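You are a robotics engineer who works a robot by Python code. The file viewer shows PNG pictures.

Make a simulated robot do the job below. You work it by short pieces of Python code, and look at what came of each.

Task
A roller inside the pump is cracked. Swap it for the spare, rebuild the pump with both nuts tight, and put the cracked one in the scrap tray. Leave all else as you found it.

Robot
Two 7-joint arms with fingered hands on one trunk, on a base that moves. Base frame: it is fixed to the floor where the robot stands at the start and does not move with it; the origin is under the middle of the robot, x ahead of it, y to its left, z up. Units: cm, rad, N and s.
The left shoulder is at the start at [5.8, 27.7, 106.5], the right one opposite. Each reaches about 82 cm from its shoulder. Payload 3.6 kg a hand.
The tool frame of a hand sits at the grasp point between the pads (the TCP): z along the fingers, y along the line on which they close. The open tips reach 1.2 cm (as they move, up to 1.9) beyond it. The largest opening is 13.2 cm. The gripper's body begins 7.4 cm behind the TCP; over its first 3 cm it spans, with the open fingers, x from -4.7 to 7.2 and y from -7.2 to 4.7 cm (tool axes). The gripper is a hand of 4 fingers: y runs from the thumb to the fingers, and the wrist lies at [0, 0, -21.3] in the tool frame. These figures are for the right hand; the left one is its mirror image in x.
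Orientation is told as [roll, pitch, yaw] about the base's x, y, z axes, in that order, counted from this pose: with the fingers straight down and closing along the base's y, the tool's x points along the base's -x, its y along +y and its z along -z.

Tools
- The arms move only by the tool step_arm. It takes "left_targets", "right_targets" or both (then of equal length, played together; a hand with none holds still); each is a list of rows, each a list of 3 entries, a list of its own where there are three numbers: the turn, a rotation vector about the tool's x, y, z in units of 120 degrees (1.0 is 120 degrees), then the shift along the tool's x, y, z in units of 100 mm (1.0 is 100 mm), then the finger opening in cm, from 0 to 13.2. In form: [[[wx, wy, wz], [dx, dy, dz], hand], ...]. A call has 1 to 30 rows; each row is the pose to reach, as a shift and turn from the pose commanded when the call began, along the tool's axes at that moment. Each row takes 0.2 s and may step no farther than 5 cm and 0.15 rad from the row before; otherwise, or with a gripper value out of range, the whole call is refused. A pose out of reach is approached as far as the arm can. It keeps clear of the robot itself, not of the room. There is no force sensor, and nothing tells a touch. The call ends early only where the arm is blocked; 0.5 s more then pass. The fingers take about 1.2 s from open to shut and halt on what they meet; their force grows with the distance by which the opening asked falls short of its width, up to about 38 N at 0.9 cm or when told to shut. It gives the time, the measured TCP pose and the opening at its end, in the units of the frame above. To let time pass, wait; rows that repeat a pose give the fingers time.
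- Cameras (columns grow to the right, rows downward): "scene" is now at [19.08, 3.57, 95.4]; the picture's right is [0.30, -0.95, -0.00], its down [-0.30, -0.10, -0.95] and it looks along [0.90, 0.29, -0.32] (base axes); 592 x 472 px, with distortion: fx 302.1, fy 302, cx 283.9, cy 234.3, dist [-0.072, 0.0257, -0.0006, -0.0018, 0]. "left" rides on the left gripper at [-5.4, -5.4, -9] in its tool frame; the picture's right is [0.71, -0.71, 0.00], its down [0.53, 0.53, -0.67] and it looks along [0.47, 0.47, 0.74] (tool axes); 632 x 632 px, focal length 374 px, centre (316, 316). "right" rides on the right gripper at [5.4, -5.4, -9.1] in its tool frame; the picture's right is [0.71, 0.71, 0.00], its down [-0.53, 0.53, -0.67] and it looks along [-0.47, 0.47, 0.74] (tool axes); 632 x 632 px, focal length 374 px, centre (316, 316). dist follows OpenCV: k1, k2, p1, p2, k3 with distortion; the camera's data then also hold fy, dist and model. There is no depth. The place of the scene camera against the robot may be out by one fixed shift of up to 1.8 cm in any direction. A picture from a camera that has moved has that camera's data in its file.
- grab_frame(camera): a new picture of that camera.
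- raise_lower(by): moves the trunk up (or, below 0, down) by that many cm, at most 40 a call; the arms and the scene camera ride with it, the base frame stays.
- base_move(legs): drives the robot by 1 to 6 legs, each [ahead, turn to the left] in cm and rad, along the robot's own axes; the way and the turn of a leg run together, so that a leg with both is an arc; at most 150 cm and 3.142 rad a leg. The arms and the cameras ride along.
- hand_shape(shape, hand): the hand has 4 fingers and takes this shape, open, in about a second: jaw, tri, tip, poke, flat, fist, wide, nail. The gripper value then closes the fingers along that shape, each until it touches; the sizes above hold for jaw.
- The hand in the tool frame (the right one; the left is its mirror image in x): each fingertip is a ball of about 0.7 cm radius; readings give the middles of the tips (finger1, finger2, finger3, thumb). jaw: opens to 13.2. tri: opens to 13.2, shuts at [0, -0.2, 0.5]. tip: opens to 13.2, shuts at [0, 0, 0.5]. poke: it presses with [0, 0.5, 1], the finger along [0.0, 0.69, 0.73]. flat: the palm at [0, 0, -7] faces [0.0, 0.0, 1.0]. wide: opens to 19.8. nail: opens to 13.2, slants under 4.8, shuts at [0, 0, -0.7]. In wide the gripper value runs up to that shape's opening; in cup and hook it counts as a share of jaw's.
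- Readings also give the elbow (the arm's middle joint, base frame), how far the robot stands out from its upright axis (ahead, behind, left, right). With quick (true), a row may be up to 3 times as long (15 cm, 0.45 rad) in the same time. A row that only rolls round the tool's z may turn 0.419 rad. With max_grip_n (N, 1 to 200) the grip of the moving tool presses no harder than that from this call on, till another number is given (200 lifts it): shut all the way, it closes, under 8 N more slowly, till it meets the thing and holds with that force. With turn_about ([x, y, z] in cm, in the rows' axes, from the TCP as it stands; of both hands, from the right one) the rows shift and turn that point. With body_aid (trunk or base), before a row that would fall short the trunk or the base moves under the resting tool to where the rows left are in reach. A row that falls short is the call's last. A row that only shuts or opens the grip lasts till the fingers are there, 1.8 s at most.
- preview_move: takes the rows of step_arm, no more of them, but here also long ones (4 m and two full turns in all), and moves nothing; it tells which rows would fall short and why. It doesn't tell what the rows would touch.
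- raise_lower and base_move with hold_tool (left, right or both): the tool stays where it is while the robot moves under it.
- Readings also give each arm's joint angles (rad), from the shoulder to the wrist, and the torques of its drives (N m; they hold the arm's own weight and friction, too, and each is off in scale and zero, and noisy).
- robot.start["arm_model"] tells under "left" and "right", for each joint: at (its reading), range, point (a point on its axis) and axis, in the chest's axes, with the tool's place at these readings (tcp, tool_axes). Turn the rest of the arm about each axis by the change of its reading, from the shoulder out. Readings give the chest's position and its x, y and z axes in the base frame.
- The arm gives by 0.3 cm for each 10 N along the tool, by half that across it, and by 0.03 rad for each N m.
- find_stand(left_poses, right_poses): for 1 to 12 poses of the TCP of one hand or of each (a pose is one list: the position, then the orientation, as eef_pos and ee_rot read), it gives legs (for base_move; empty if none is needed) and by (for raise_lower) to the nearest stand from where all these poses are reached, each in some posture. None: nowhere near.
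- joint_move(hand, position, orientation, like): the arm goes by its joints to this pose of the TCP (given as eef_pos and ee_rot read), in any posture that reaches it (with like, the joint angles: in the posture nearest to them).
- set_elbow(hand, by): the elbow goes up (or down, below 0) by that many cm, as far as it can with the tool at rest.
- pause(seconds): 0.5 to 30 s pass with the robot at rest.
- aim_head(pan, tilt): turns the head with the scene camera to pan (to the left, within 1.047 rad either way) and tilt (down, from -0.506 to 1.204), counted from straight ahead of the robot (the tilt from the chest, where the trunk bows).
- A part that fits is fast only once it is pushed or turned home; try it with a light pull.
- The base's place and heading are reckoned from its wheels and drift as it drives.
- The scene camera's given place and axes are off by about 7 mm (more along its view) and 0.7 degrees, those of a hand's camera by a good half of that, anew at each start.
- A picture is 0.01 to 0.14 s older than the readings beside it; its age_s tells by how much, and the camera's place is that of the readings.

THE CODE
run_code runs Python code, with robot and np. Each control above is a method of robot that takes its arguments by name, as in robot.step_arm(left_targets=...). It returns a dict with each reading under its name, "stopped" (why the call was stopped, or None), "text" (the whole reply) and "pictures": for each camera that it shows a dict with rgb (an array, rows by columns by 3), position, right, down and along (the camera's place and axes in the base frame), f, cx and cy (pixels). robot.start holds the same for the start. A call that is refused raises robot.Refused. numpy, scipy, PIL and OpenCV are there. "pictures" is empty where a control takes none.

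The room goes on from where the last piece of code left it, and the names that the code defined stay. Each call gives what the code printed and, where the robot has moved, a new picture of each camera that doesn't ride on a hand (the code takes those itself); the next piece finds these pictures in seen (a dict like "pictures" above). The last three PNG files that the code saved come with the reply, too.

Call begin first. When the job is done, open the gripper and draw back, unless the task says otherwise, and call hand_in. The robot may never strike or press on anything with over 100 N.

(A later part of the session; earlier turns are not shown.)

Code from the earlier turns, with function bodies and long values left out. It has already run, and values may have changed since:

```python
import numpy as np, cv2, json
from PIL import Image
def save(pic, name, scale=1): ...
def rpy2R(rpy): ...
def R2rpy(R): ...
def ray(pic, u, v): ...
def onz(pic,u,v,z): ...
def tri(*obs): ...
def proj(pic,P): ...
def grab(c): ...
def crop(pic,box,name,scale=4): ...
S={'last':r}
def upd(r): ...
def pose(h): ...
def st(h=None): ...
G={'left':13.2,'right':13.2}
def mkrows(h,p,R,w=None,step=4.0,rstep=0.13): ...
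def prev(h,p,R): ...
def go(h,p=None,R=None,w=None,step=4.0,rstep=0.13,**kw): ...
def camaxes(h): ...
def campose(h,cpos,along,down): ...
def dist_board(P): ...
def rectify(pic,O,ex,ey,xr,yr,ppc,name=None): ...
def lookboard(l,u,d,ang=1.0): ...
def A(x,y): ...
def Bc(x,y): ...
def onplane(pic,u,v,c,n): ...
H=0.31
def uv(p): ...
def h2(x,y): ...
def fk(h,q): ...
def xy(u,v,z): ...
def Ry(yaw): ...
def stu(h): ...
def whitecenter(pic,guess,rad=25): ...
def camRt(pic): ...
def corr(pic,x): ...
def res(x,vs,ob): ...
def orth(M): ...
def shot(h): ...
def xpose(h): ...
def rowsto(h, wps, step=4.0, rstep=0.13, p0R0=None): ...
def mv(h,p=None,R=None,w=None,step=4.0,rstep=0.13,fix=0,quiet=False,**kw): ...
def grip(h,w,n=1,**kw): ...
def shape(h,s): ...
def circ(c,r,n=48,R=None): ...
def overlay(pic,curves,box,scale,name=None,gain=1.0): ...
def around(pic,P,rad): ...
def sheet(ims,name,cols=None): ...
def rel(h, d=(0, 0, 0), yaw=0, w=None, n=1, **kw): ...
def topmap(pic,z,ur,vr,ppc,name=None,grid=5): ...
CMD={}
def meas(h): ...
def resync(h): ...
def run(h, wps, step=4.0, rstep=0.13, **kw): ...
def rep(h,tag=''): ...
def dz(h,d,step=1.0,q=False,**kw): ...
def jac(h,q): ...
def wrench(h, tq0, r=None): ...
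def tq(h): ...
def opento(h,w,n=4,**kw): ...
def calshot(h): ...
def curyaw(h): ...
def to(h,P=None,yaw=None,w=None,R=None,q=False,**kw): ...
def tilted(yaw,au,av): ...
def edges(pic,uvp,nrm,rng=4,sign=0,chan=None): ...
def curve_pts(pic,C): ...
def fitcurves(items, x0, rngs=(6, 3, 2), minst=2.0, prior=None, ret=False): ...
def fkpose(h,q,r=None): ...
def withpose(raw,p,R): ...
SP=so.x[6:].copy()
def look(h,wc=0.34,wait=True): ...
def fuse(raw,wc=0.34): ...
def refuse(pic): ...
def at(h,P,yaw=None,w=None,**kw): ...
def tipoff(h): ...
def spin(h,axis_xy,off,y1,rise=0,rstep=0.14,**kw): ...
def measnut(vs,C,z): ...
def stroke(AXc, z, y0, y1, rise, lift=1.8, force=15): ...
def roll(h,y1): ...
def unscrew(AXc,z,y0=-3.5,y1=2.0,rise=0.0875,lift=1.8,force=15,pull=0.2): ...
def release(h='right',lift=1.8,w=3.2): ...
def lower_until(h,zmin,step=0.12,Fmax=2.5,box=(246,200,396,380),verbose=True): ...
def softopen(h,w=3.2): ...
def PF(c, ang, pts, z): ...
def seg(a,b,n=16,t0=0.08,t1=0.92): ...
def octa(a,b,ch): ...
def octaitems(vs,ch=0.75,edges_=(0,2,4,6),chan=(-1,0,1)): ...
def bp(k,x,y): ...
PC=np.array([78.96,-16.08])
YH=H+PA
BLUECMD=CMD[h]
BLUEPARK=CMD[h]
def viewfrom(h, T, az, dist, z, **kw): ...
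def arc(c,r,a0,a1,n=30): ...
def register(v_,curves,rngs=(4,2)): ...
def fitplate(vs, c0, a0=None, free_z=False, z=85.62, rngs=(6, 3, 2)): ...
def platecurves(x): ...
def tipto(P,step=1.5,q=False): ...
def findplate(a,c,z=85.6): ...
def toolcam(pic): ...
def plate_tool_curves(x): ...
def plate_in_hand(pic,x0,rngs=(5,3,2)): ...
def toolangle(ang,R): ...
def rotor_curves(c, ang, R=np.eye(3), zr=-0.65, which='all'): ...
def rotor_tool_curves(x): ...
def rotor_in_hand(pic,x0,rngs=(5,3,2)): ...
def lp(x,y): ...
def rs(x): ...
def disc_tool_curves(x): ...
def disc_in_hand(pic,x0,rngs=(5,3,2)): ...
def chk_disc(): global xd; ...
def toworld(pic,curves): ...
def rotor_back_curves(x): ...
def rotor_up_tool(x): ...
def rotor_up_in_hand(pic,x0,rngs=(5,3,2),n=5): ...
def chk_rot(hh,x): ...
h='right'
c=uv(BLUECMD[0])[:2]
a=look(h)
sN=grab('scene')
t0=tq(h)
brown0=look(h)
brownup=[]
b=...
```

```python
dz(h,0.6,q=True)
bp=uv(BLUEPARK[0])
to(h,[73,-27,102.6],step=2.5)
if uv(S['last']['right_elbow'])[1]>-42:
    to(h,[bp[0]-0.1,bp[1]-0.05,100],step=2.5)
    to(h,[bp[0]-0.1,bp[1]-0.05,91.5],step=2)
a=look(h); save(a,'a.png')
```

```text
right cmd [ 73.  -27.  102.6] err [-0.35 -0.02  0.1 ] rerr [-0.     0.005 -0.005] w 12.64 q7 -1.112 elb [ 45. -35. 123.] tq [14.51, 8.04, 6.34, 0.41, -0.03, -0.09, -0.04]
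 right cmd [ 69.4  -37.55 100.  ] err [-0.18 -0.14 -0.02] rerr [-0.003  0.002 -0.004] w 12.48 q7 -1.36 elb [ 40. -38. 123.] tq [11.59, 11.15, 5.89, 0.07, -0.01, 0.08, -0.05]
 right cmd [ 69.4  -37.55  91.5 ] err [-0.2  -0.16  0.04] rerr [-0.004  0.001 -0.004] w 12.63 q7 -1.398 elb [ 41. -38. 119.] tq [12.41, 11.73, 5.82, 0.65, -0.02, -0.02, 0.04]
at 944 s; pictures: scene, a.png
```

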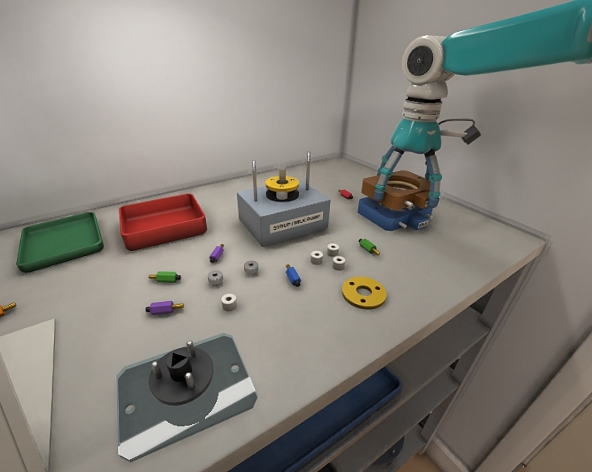

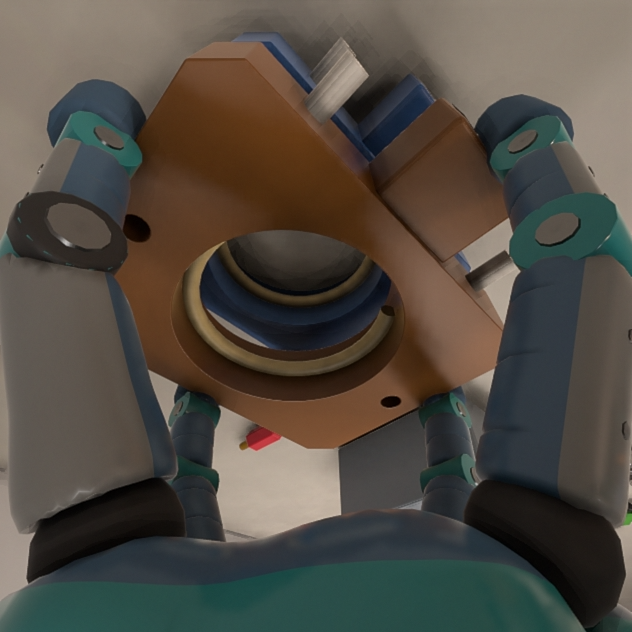

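```python
dz(h,-1.3,q=True)
o=lower_until(h,89.2,step=0.15,Fmax=3.0)
BROWNPARK=CMD[h]; brown1=look(h)
```

```text
z 90.05 err [-0.14 -0.12  0.07] F [ 0.3 -0.1 -0.1] w 12.52
  z 89.9 err [-0.15 -0.04 -0.12] F [ 0.1 -0.2  0.5] w 12.51
  z 89.75 err [-0.09 -0.05 -0.06] F [0.3 0.2 0.6] w 12.4
  z 89.6 err [-0.15 -0.08  0.07] F [ 0.4 -0.3  1.4] w 12.39
  z 89.45 err [-0.12 -0.04  0.27] F [ 0.5 -0.4  4.3] w 12.26
at 949 s; pictures: scene
```

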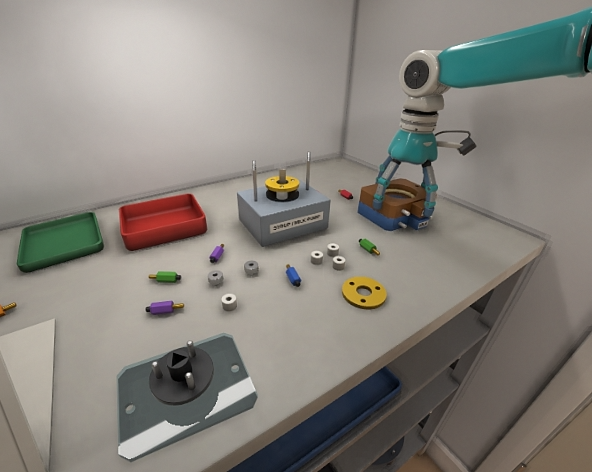

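```python
print(S['last']['right_fingertips'])
dz(h,0.08,q=True)
run(h,[(None,None,w) for w in (12.2,12.8,13.4,14.0,14.6,14.6,14.6)]); brown2=look(h)
dz(h,6,step=1.5,q=True)
to(h,[70,-28,103],q=True)
shape(h,'jaw'); G[h]=13.2
sheet([Image.fromarray(brown1['rgb']),Image.fromarray(brown2['rgb'])],'a.png')
sN=grab('scene'); crop(sN,(240,145,330,225),'b.png',10)
```

```text
[[5.97, 0.1, 0.84], [0.08, 6.14, 0.69], [-6.08, 0.01, 0.72], [-0.04, -6.54, 0.69]]
at 956 s; pictures: scene, a.png, b.png
```

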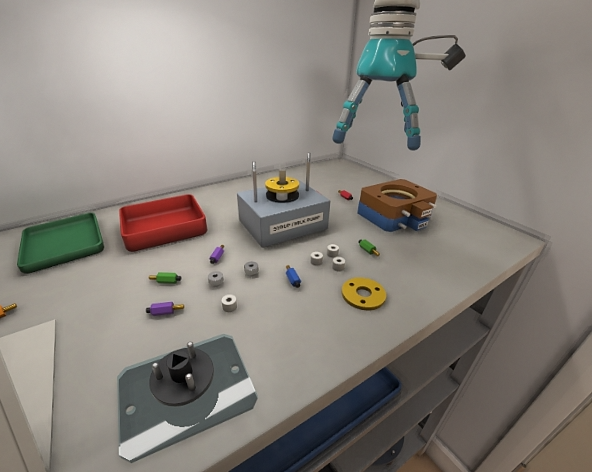

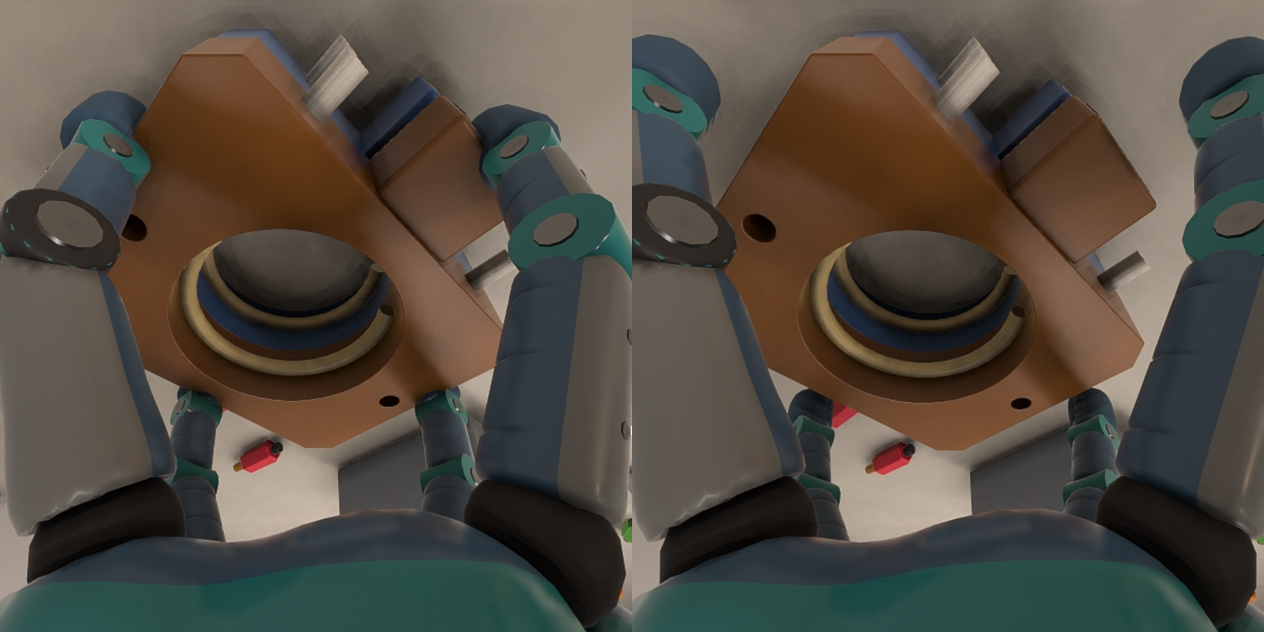

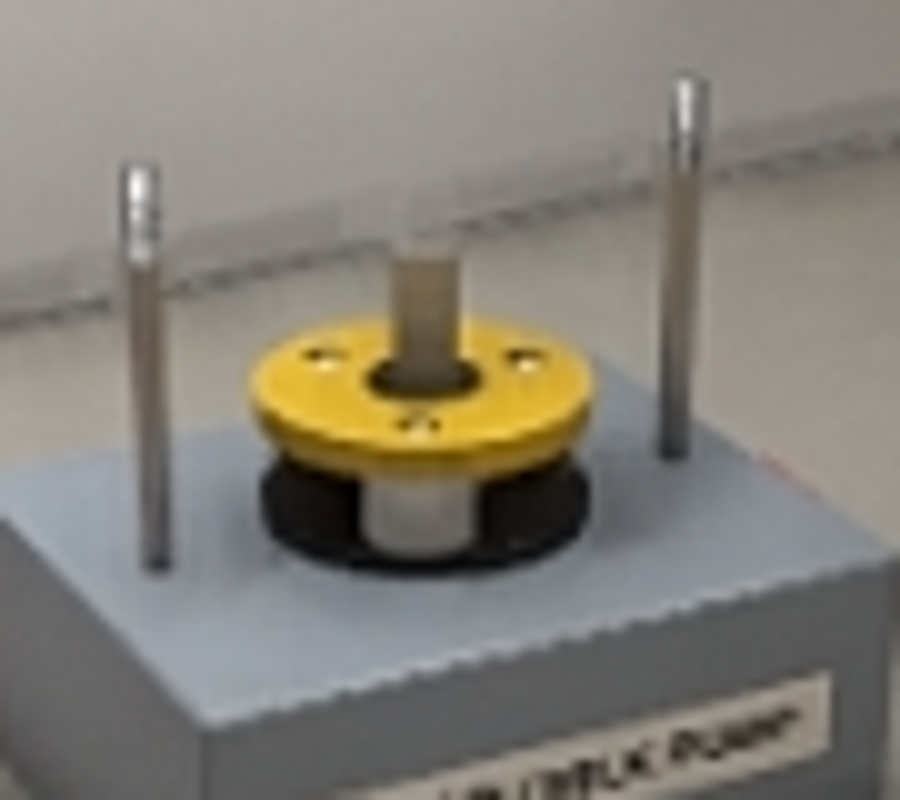

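```python
opento(h,9.0)
to(h,[76,-18,103],q=True)
lv=[]
for az,d,z in ((np.pi*0.81,1.5,101.0),(np.radians(-94),1.5,101.0),(np.radians(25),1.5,101.0)):
    lv.append(viewfrom(h,PC,az,d,z,q=True))
sheet([overlay(v_,[],around(v_,xy(*PC,93.3),100),3.2) for v_ in lv],'a.png')
x,e,k=fitplate(lv,PC,np.radians(25.4),free_z=True,z=93.8); print(x,np.degrees(x[3]),e,k); LP=x
```

```text
width 8.89 tips [[5.06, -0.02, 0.51], [0.01, 5.08, 0.6], [-5.05, 0.03, 0.49], [0.0, -5.05, 0.45]]
[ 78.941 -16.113  93.619   0.443] 25.405799336074622 0.27526418674688025 528
at 975 s; pictures: scene, a.png
```

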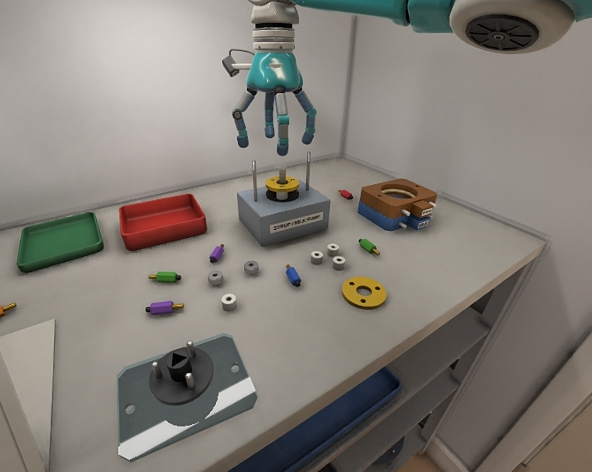

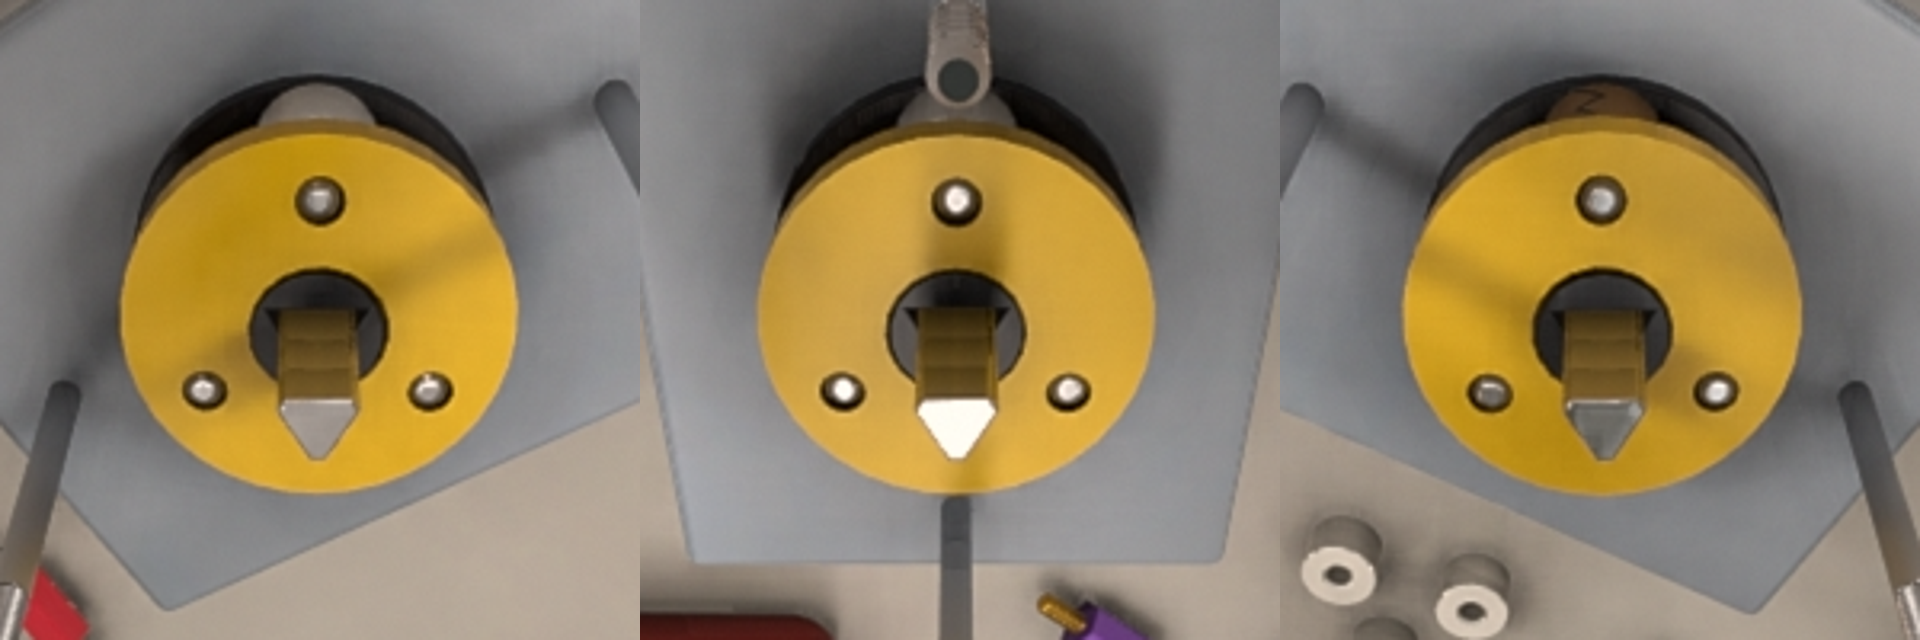

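```python
C3=np.array([65.5,-16.4])
to(h,[70,-17,103],q=True)
rv=[viewfrom(h,C3,np.radians(0),0.0,99.0,q=True)]
rv.append(viewfrom(h,C3,np.radians(0),1.0,92.0,q=True))
rv.append(viewfrom(h,C3,np.radians(-90),1.0,92.0,q=True))
rv.append(viewfrom(h,C3,np.radians(-180),1.0,92.0,q=True))
rep(h)
sheet([overlay(v_,[],around(v_,xy(*C3,86),110),2.9) for v_ in rv[1:]],'a.png')
```

```text
!! right ['right hand out of reach, approached as far as the arm can: row 15 (row 15: joint 7 at its end (1 is at the shoulder); short by 0.1 cm and 0.07 rad)']
!! right ['right hand out of reach, approached as far as the arm can: row 1 (row 1: joint 7 at its end (1 is at the shoulder); short by 3.3 cm and 0.035 rad)']
 right cmd [ 64.5 -16.4  92. ] err [0.02 0.05 0.03] rerr [0.003 0.003 0.   ] w 8.89 q7 0.026 elb [ 43. -36. 118.] tq [11.08, 7.43, 5.76, 0.77, 0.04, -0.06, -0.02]
at 994 s; pictures: scene, a.png
```

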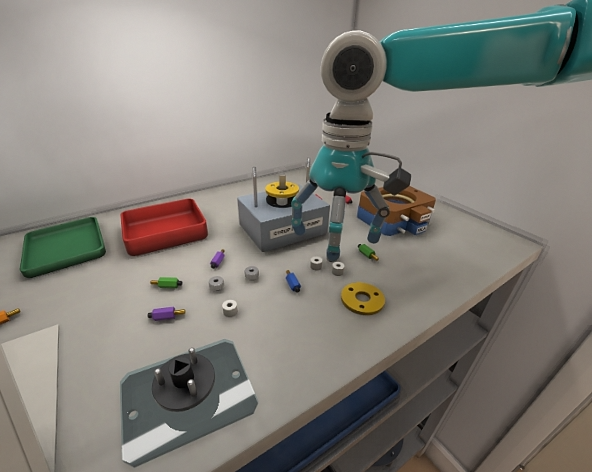

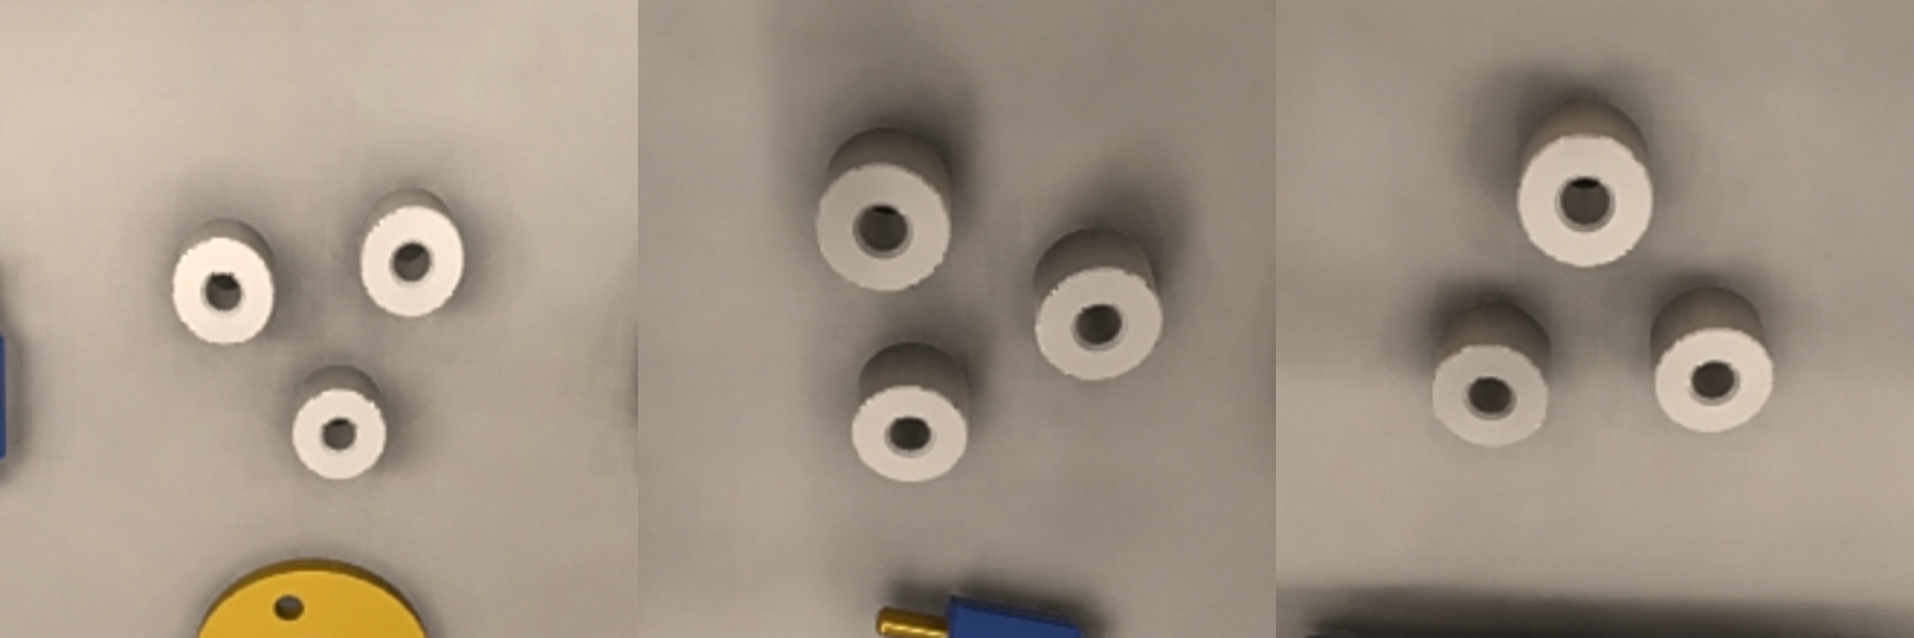

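```python
print(S['last']['chest position'],S['last']['trunk travel left (down, up)'] if 'trunk travel left (down, up)' in S['last'] else '')
def measrol(vs,C,z,ro=0.94,ri=0.36,rngs=(8,4,2)):
    x,e,k=fitcurves([(v_,lambda x:circ(x[:3],ri),0,None) for v_ in vs]+[(v_,lambda x:circ(x[:3],ro),0,None) for v_ in vs],xy(*C,z),rngs=rngs,prior=[10,10,10 if len(vs)>1 else 0.002]); return uv(x),round(e,2)
R3=[]
for C in ((63.5,-16.5),(66.4,-14.6),(66.7,-18.1)):
    x,e=measrol(rv[1:],C,86.35); print(x,e); R3.append(x)
R3=np.array(R3); C3=R3.mean(0)[:2]; print(C3,[(round(np.hypot(*(r[:2]-C3)),2),round(np.degrees(np.arctan2(*(r[:2]-C3)[::-1])),1)) for r in R3])
dz(h,3,q=True,step=3)
sv=[viewfrom(h,uv(SP),np.radians(-180),1.0,92.0,q=True)]
sv.append(viewfrom(h,uv(SP),np.radians(-90),1.0,92.0,q=True))
x,e=measrol(sv,uv(SP)[:2],86.35); print(x,e); SPX=x
sheet([overlay(sv[0],[],around(sv[0],xy(*SPX),40),8),overlay(rv[3],[],around(rv[3],xy(*R3[0]),40),8),overlay(rv[3],[circ(xy(*R3[0]),0.94),circ(xy(*R3[0]),0.36)],around(rv[3],xy(*R3[0]),40),8)],'a.png')
```

```text
[14.84, 22.12, 125.73] [-53.2, 14.3]
[ 63.405 -16.584  86.439] 0.23
[ 66.314 -14.582  86.423] 0.27
[ 66.588 -18.109  86.438] 0.22
[ 65.436 -16.425] [(np.float64(2.04), np.float64(-175.5)), (np.float64(2.04), np.float64(64.5)), (np.float64(2.04), np.float64(-55.6))]
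[64.574  1.002 86.315] 0.63
at 1001 s; pictures: scene, a.png
```

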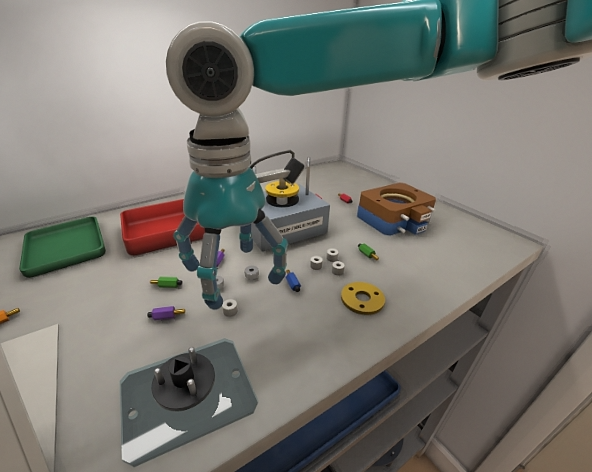

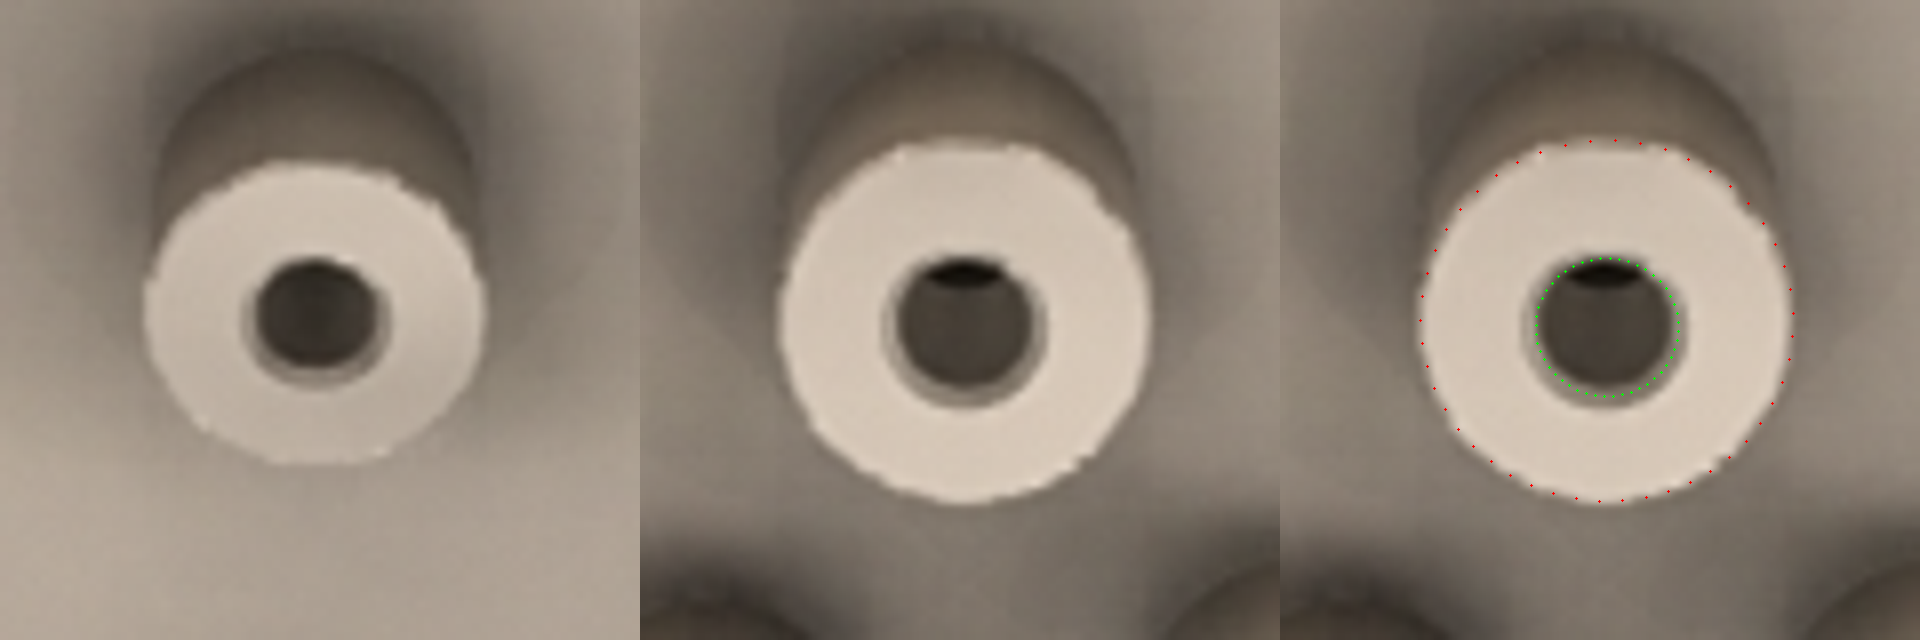

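```python
to(h,[66,-4,103],-0.9,q=True)
YL=np.radians(40.4-90)+H; print(YL)
at(h,[LP[0],LP[1],102],YL,w=7.6,q=True); opento(h,7.6)
at(h,[LP[0],LP[1],96.5],YL,step=1.5)
a=look(h)
def plate_seen(a,xg):
    # xg: u,v,z,angle in the counter frame -> fit in the tool frame
    c=a['fR'].T@(xy(*xg[:3])-a['fp']); x0=[*c,toolangle(xg[3],a['fR']),0,0]
    return plate_in_hand(a,x0),x0
(x,e),x0=plate_seen(a,LP); print(np.round(x0,3),x,e)
overlay(toolcam(a),plate_tool_curves(x),(116,116,516,516),2.5,'a.png')
```

```text
-0.5556833089891875
width 7.56 tips [[4.36, -0.1, 0.52], [-0.08, 4.37, 0.53], [-4.4, 0.04, 0.46], [0.04, -4.51, 0.54]]
 right cmd [ 79.   -16.    96.44] err [ 0.05 -0.03  0.01] rerr [ 0.001 -0.001  0.004] w 7.56 q7 -0.264 elb [ 52. -26. 120.] tq [14.85, 6.29, 4.75, 0.57, -0.06, 0.0, 0.02]
[ 0.011 -0.07   2.862  1.834  0.     0.   ] [-0.005 -0.107  2.733  1.834  0.007  0.008] 0.16231820977654637
at 1009 s; pictures: scene, a.png
```

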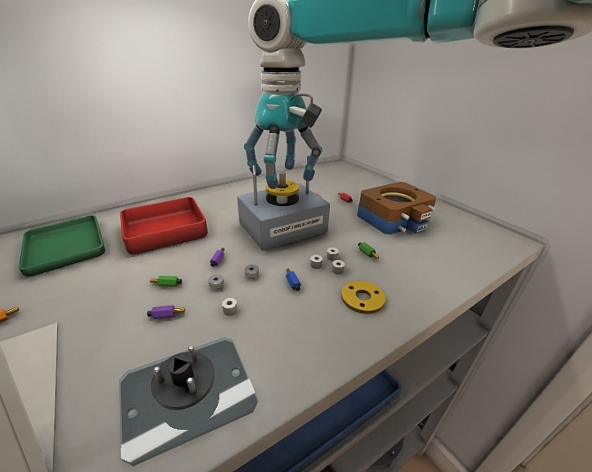

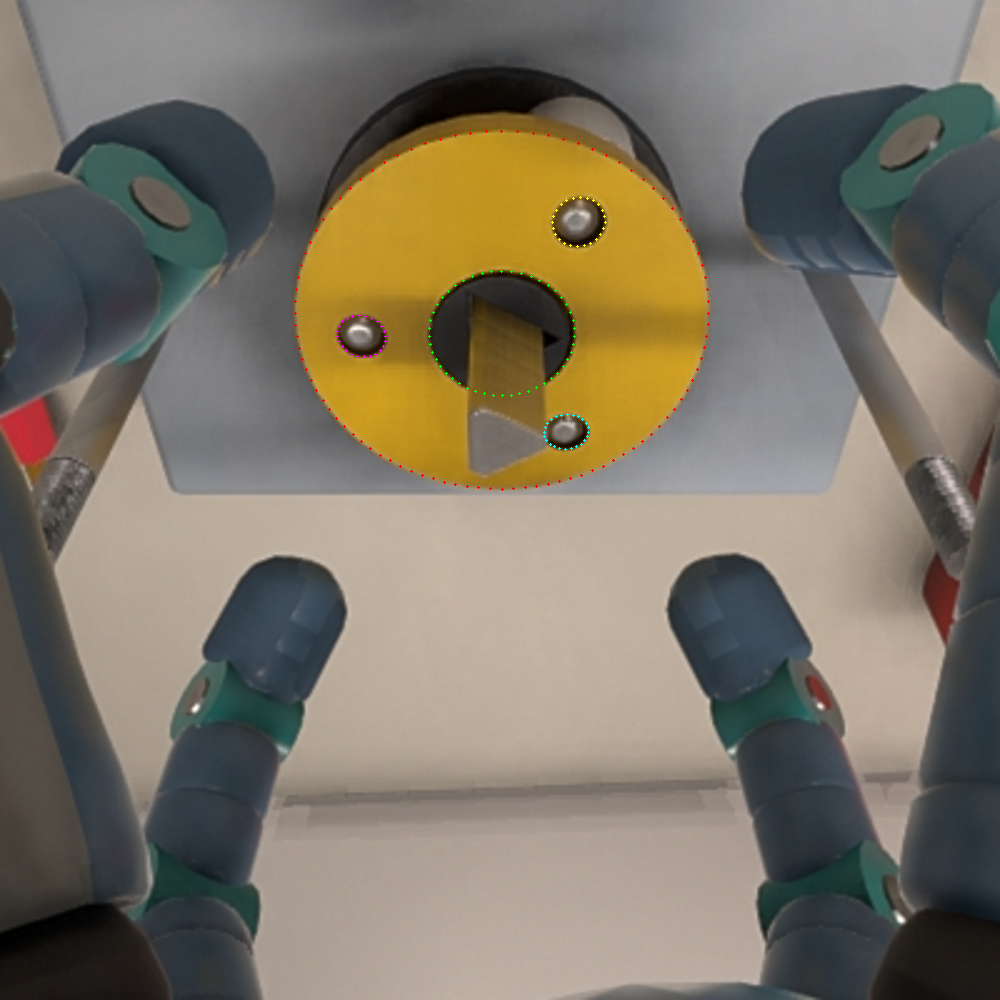

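```python
p=CMD[h][0]+CMD[h][1]@np.array([0,-0.06,2.7])
run(h,[(p,None,None)],step=0.8)
a=look(h); x,e=plate_in_hand(a,[0,-0.04,0.05,1.834,0,0]); print(x,e); t0=tq(h)
run(h,[(None,None,w) for w in (7.0,6.6,6.2,5.8,5.4,5.0,4.0,0,0)],max_grip_n=7)
b=look(h); xb,e=plate_in_hand(b,x); print(xb,e,S['last']['right_width'],S['last']['right_fingertips'],np.round(wrench(h,t0),1))
LPCMD=CMD[h]; lp0=b; rep(h)
sheet([Image.fromarray(a['rgb']),Image.fromarray(b['rgb'])],'a.png')
```

```text
[-0.021  0.068  0.021  1.833  0.004  0.006] 0.20495634680606778
[-0.007 -0.056  0.     1.832 -0.001  0.003] 0.1846208232219808 5.69 [[3.45, 0.0, 0.49], [0.01, 3.41, 0.48], [-3.39, -0.03, 0.4], [0.01, -3.45, 0.5]] [-0.1 -0.3  0.6]
 right cmd [ 78.95 -16.04  93.74] err [-0.09 -0.11  0.03] rerr [-0.001 -0.002  0.002] w 5.69 q7 -0.279 elb [ 51. -25. 119.] tq [15.18, 6.47, 4.53, 0.95, 0.03, 0.01, 0.01]
at 1014 s; pictures: scene, a.png
```

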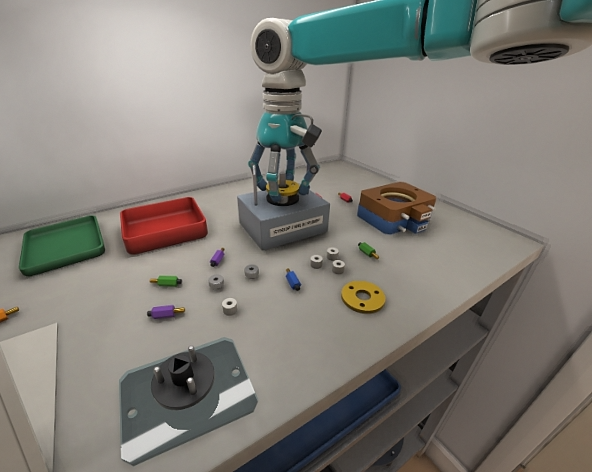

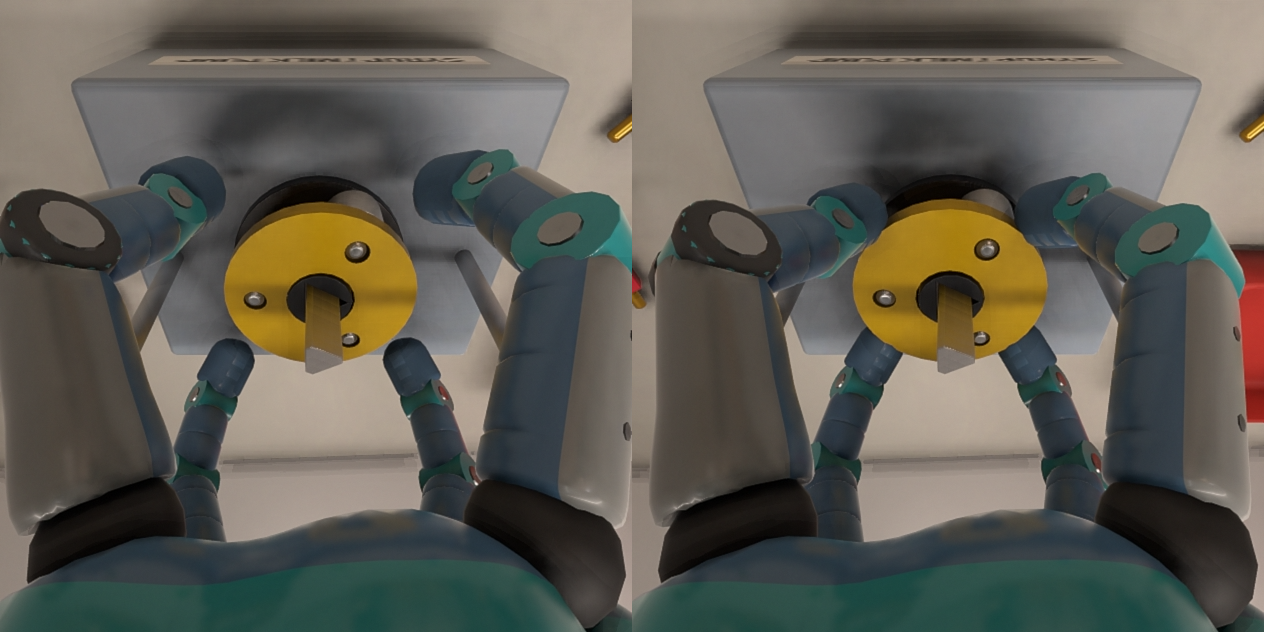

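```python
x=xb; ims=[]
for d in (0.2,0.25,0.35,0.5,0.8,0.8,0.8):
    dz(h,d,q=True); b=look(h,wc=0,wait=False); x,e=plate_in_hand(b,x); F=wrench(h,t0)
    print(round(CMD[h][0][2],2),x,round(e,2),np.round(F,1),S['last']['right_width']); ims.append(overlay(b,[],(166,130,466,430),2))
    if x[2]>0.3 or F[2]<-5: break
sheet(ims[-3:],'a.png')
sN=grab('scene'); crop(sN,(240,135,330,225),'b.png',8)
```

```text
93.94 [-0.01  -0.055  0.004  1.834 -0.001  0.002] 0.19 [ 0.3  0.1 -0.7] 5.69
94.19 [-0.01  -0.055  0.003  1.834 -0.     0.003] 0.19 [ 0.4 -0.2 -0.2] 5.7
94.54 [-0.011 -0.055  0.003  1.834 -0.     0.003] 0.18 [-0.  -0.1 -0.8] 5.7
95.04 [-0.013 -0.053  0.007  1.835 -0.     0.002] 0.22 [ 0.  -0.2 -0.1] 5.7
95.84 [-0.015 -0.051  0.011  1.836 -0.001  0.002] 0.21 [0.4 0.2 0.5] 5.7
96.64 [-0.015 -0.05   0.014  1.836 -0.002  0.002] 0.25 [ 0.2 -0.2  0.8] 5.7
97.44 [-0.016 -0.049  0.016  1.837 -0.003  0.001] 0.3 [ 0.5 -0.4 -0.3] 5.7
at 1018 s; pictures: scene, a.png, b.png
```

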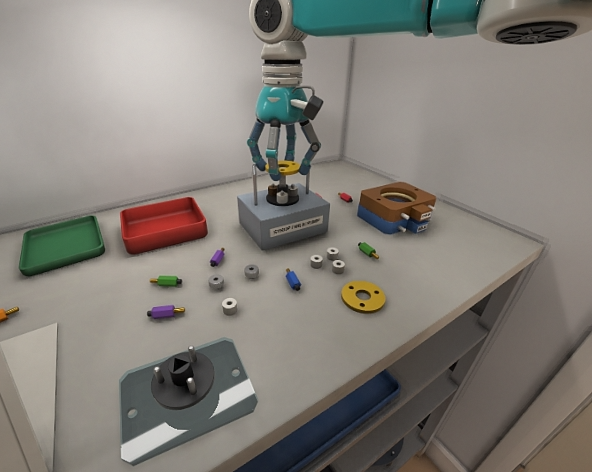

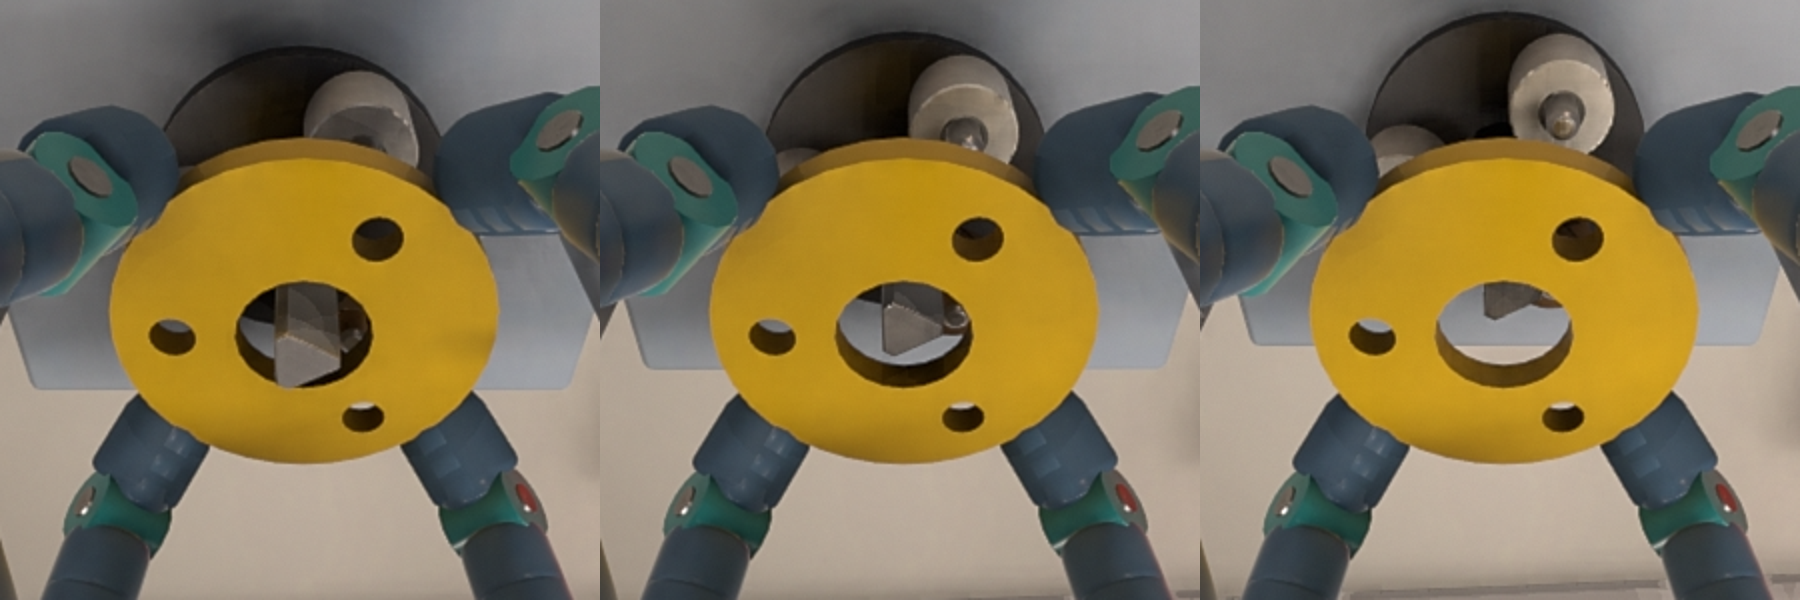

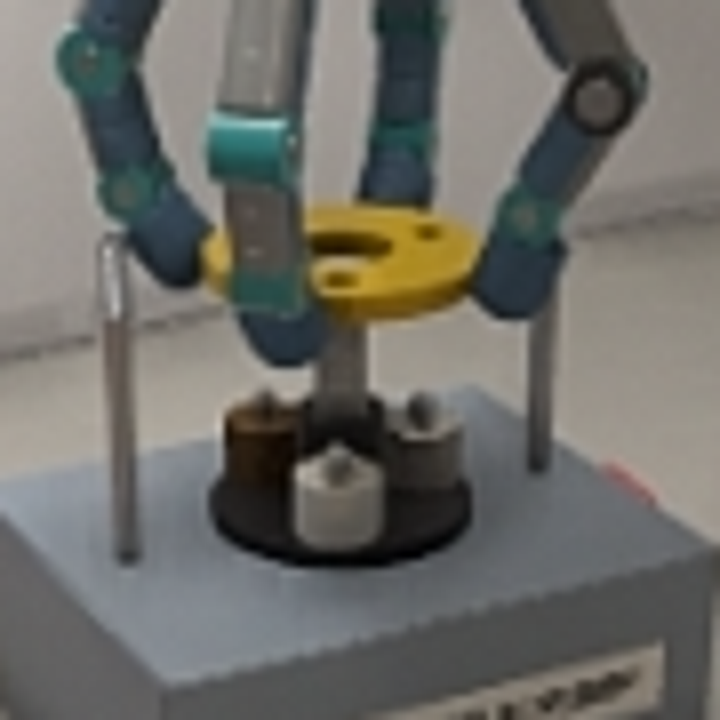

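```python
dz(h,3.0,step=1.5,q=True)
YPK=YL+0.159
at(h,[*C3,100.4],YPK,step=2.5,q=True)
b=look(h,wc=0,wait=False); x,e=plate_in_hand(b,x); print(x,e)
if x[2]<0.3:
    at(h,[*C3,90],YPK,step=2.5,q=True)
    at(h,[*C3,87.8],YPK,step=1.2)
    b=look(h); x,e=plate_in_hand(b,x); print(x,e, uv(b['fp']+b['fR']@x[:3]))
save(b,'a.png',1.5)
```

```text
[-0.017 -0.049  0.007  1.835 -0.003  0.001] 0.270489996725235
 right cmd [ 65.5  -16.32  87.74] err [ 0.03 -0.02  0.01] rerr [-0.003 -0.001 -0.002] w 5.67 q7 -0.079 elb [ 44. -34. 116.] tq [11.14, 7.94, 5.49, 1.57, -0.02, -0.01, 0.03]
[-0.018 -0.061  0.008  1.835 -0.007  0.003] 0.26610203643158475 [ 65.467 -16.43   87.761]
at 1023 s; pictures: scene, a.png
```

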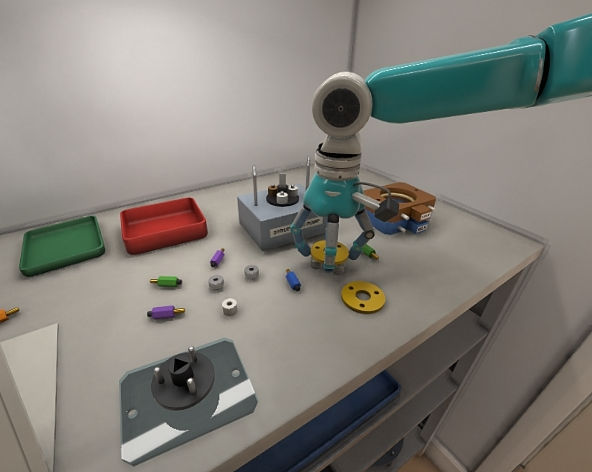

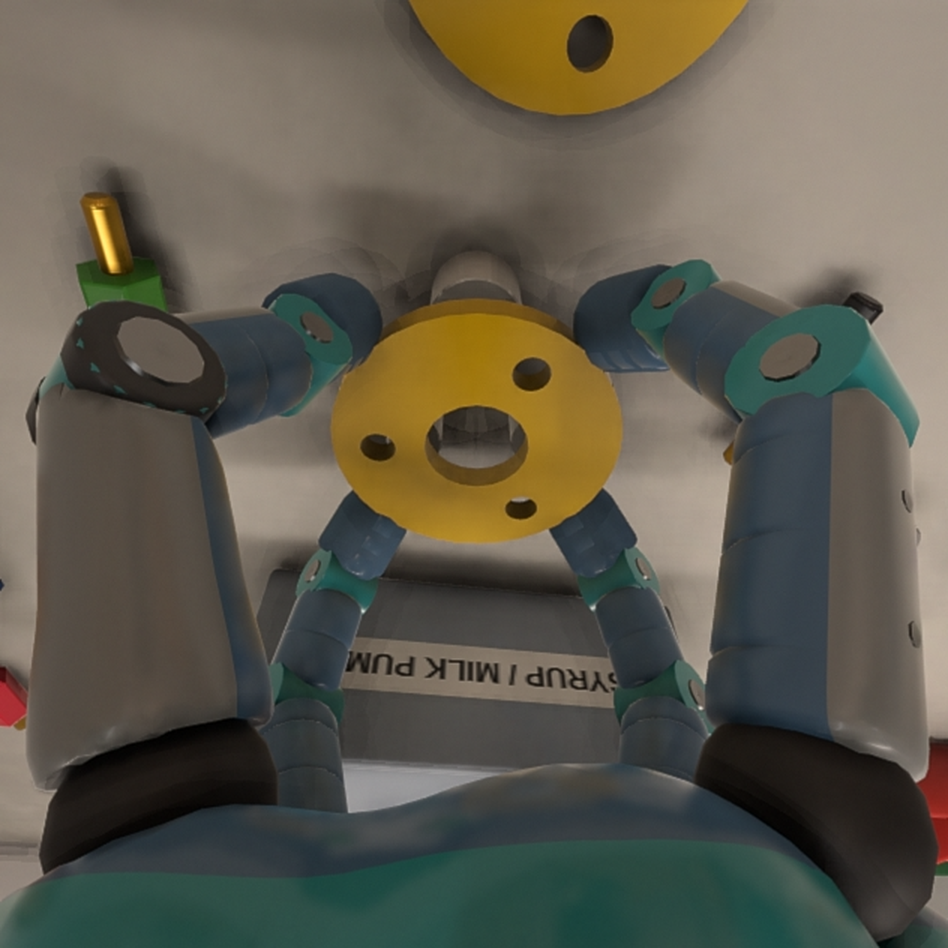

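```python
dz(h,-0.45,q=True)
o=lower_until(h,86.8,step=0.1,Fmax=1.8)
b=look(h); x,e=plate_in_hand(b,x); print(x,e); LPPARK=CMD[h]
run(h,[(None,None,w) for w in (5.2,5.5,5.8,6.1,6.4,6.8,7.2,7.4,7.4)])
c=look(h); x2,e=plate_in_hand(c,x); print(x2,e)
dz(h,3,step=1,q=True); d=look(h)
sheet([Image.fromarray(c['rgb']),Image.fromarray(d['rgb'])],'a.png')
```

```text
z 87.19 err [ 0.01  0.03 -0.03] F [ 0.6  0.2 -1.6] w 5.67
  z 87.09 err [-0.02 -0.07 -0.02] F [ 0.5  0.7 -1.9] w 5.67
  z 86.99 err [ 0.01 -0.07  0.01] F [ 0.9 -0.1 -0.2] w 5.67
  z 86.89 err [ 0.04 -0.06  0.  ] F [0.4 0.6 0.8] w 5.5
  z 86.8 err [ 0.14 -0.03  0.03] F [0.6 0.2 0.7] w 5.27
[-0.02  -0.123 -0.206  1.834  0.     0.004] 0.24420018366021184
[ 0.234 -0.206 -0.253  1.941  0.001  0.006] 0.239684620744125
at 1033 s; pictures: scene, a.png
```

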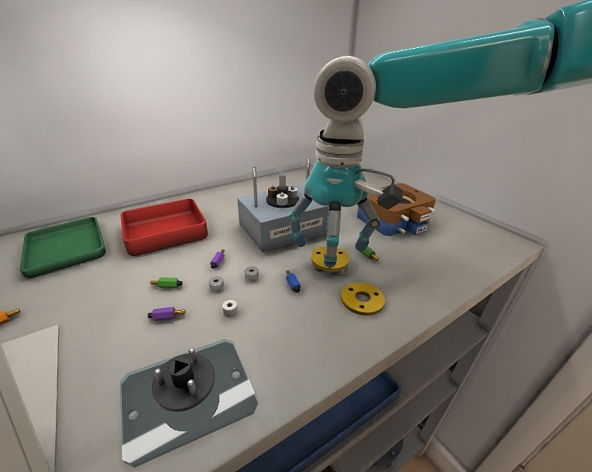

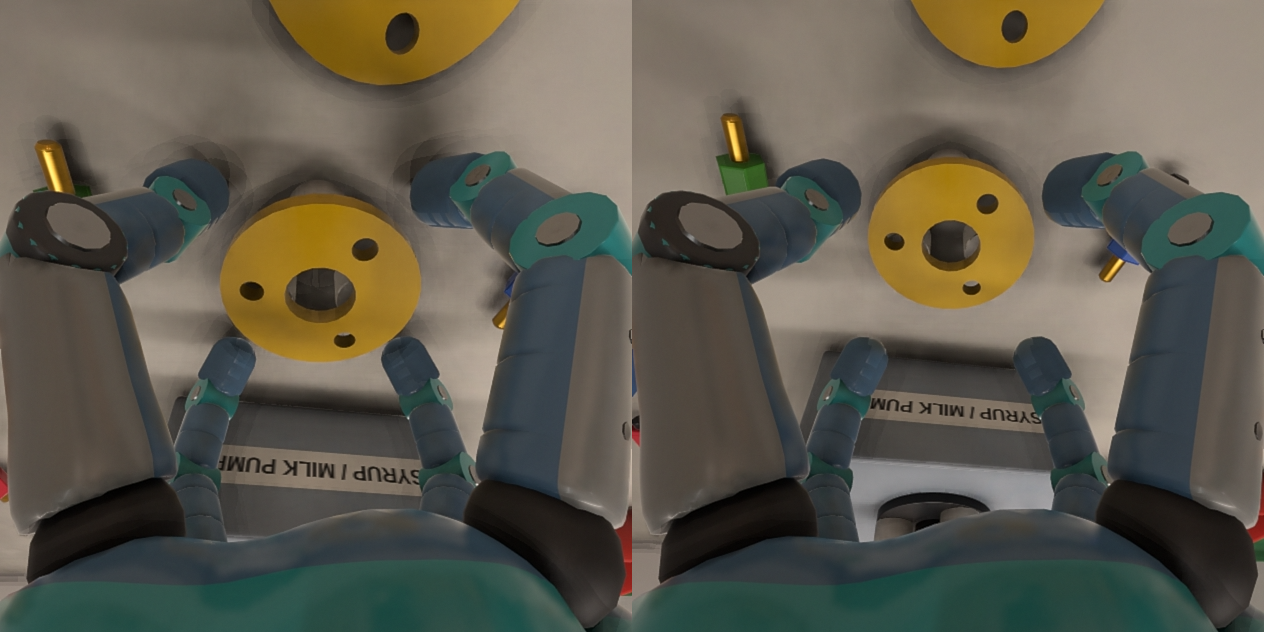

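```python
to(h,[66,-16,101],q=True)
opento(h,9.0)
lr=[]
for az,d,z in ((np.radians(25),1.5,100.5),(np.radians(-94),1.5,100.5),(np.pi*0.81,1.5,100.5)):
    lr.append(viewfrom(h,PC,az,d,z,q=True))
RL3=[]
for t in (25.4,145.6,265.7):
    C=np.array(LP[:2])+2.05*np.array([np.cos(np.radians(t)),np.sin(np.radians(t))])
    vs=lr if t!=265.7 else [lr[0],lr[2]]
    x,e,k=fitcurves([(v_,lambda x:circ(x[:3],0.94),0,None) for v_ in vs],xy(*C,93.1),rngs=(4,2)); x=uv(x); RL3.append(x); print(x,round(e,2))
sheet([overlay(v_,[circ(xy(*r),0.94) for r in RL3],around(v_,xy(*PC,93.0),90),3.5) for v_ in lr],'a.png')
```

```text
width 8.7 tips [[5.13, 0.0, 0.51], [0.02, 5.13, 0.46], [-5.05, 0.01, 0.45], [0.02, -5.11, 0.56]]
[ 80.753 -15.244  93.103] 0.41
[ 77.216 -14.969  93.117] 0.33
[ 78.717 -18.191  93.079] 0.29
at 1053 s; pictures: scene, a.png
```

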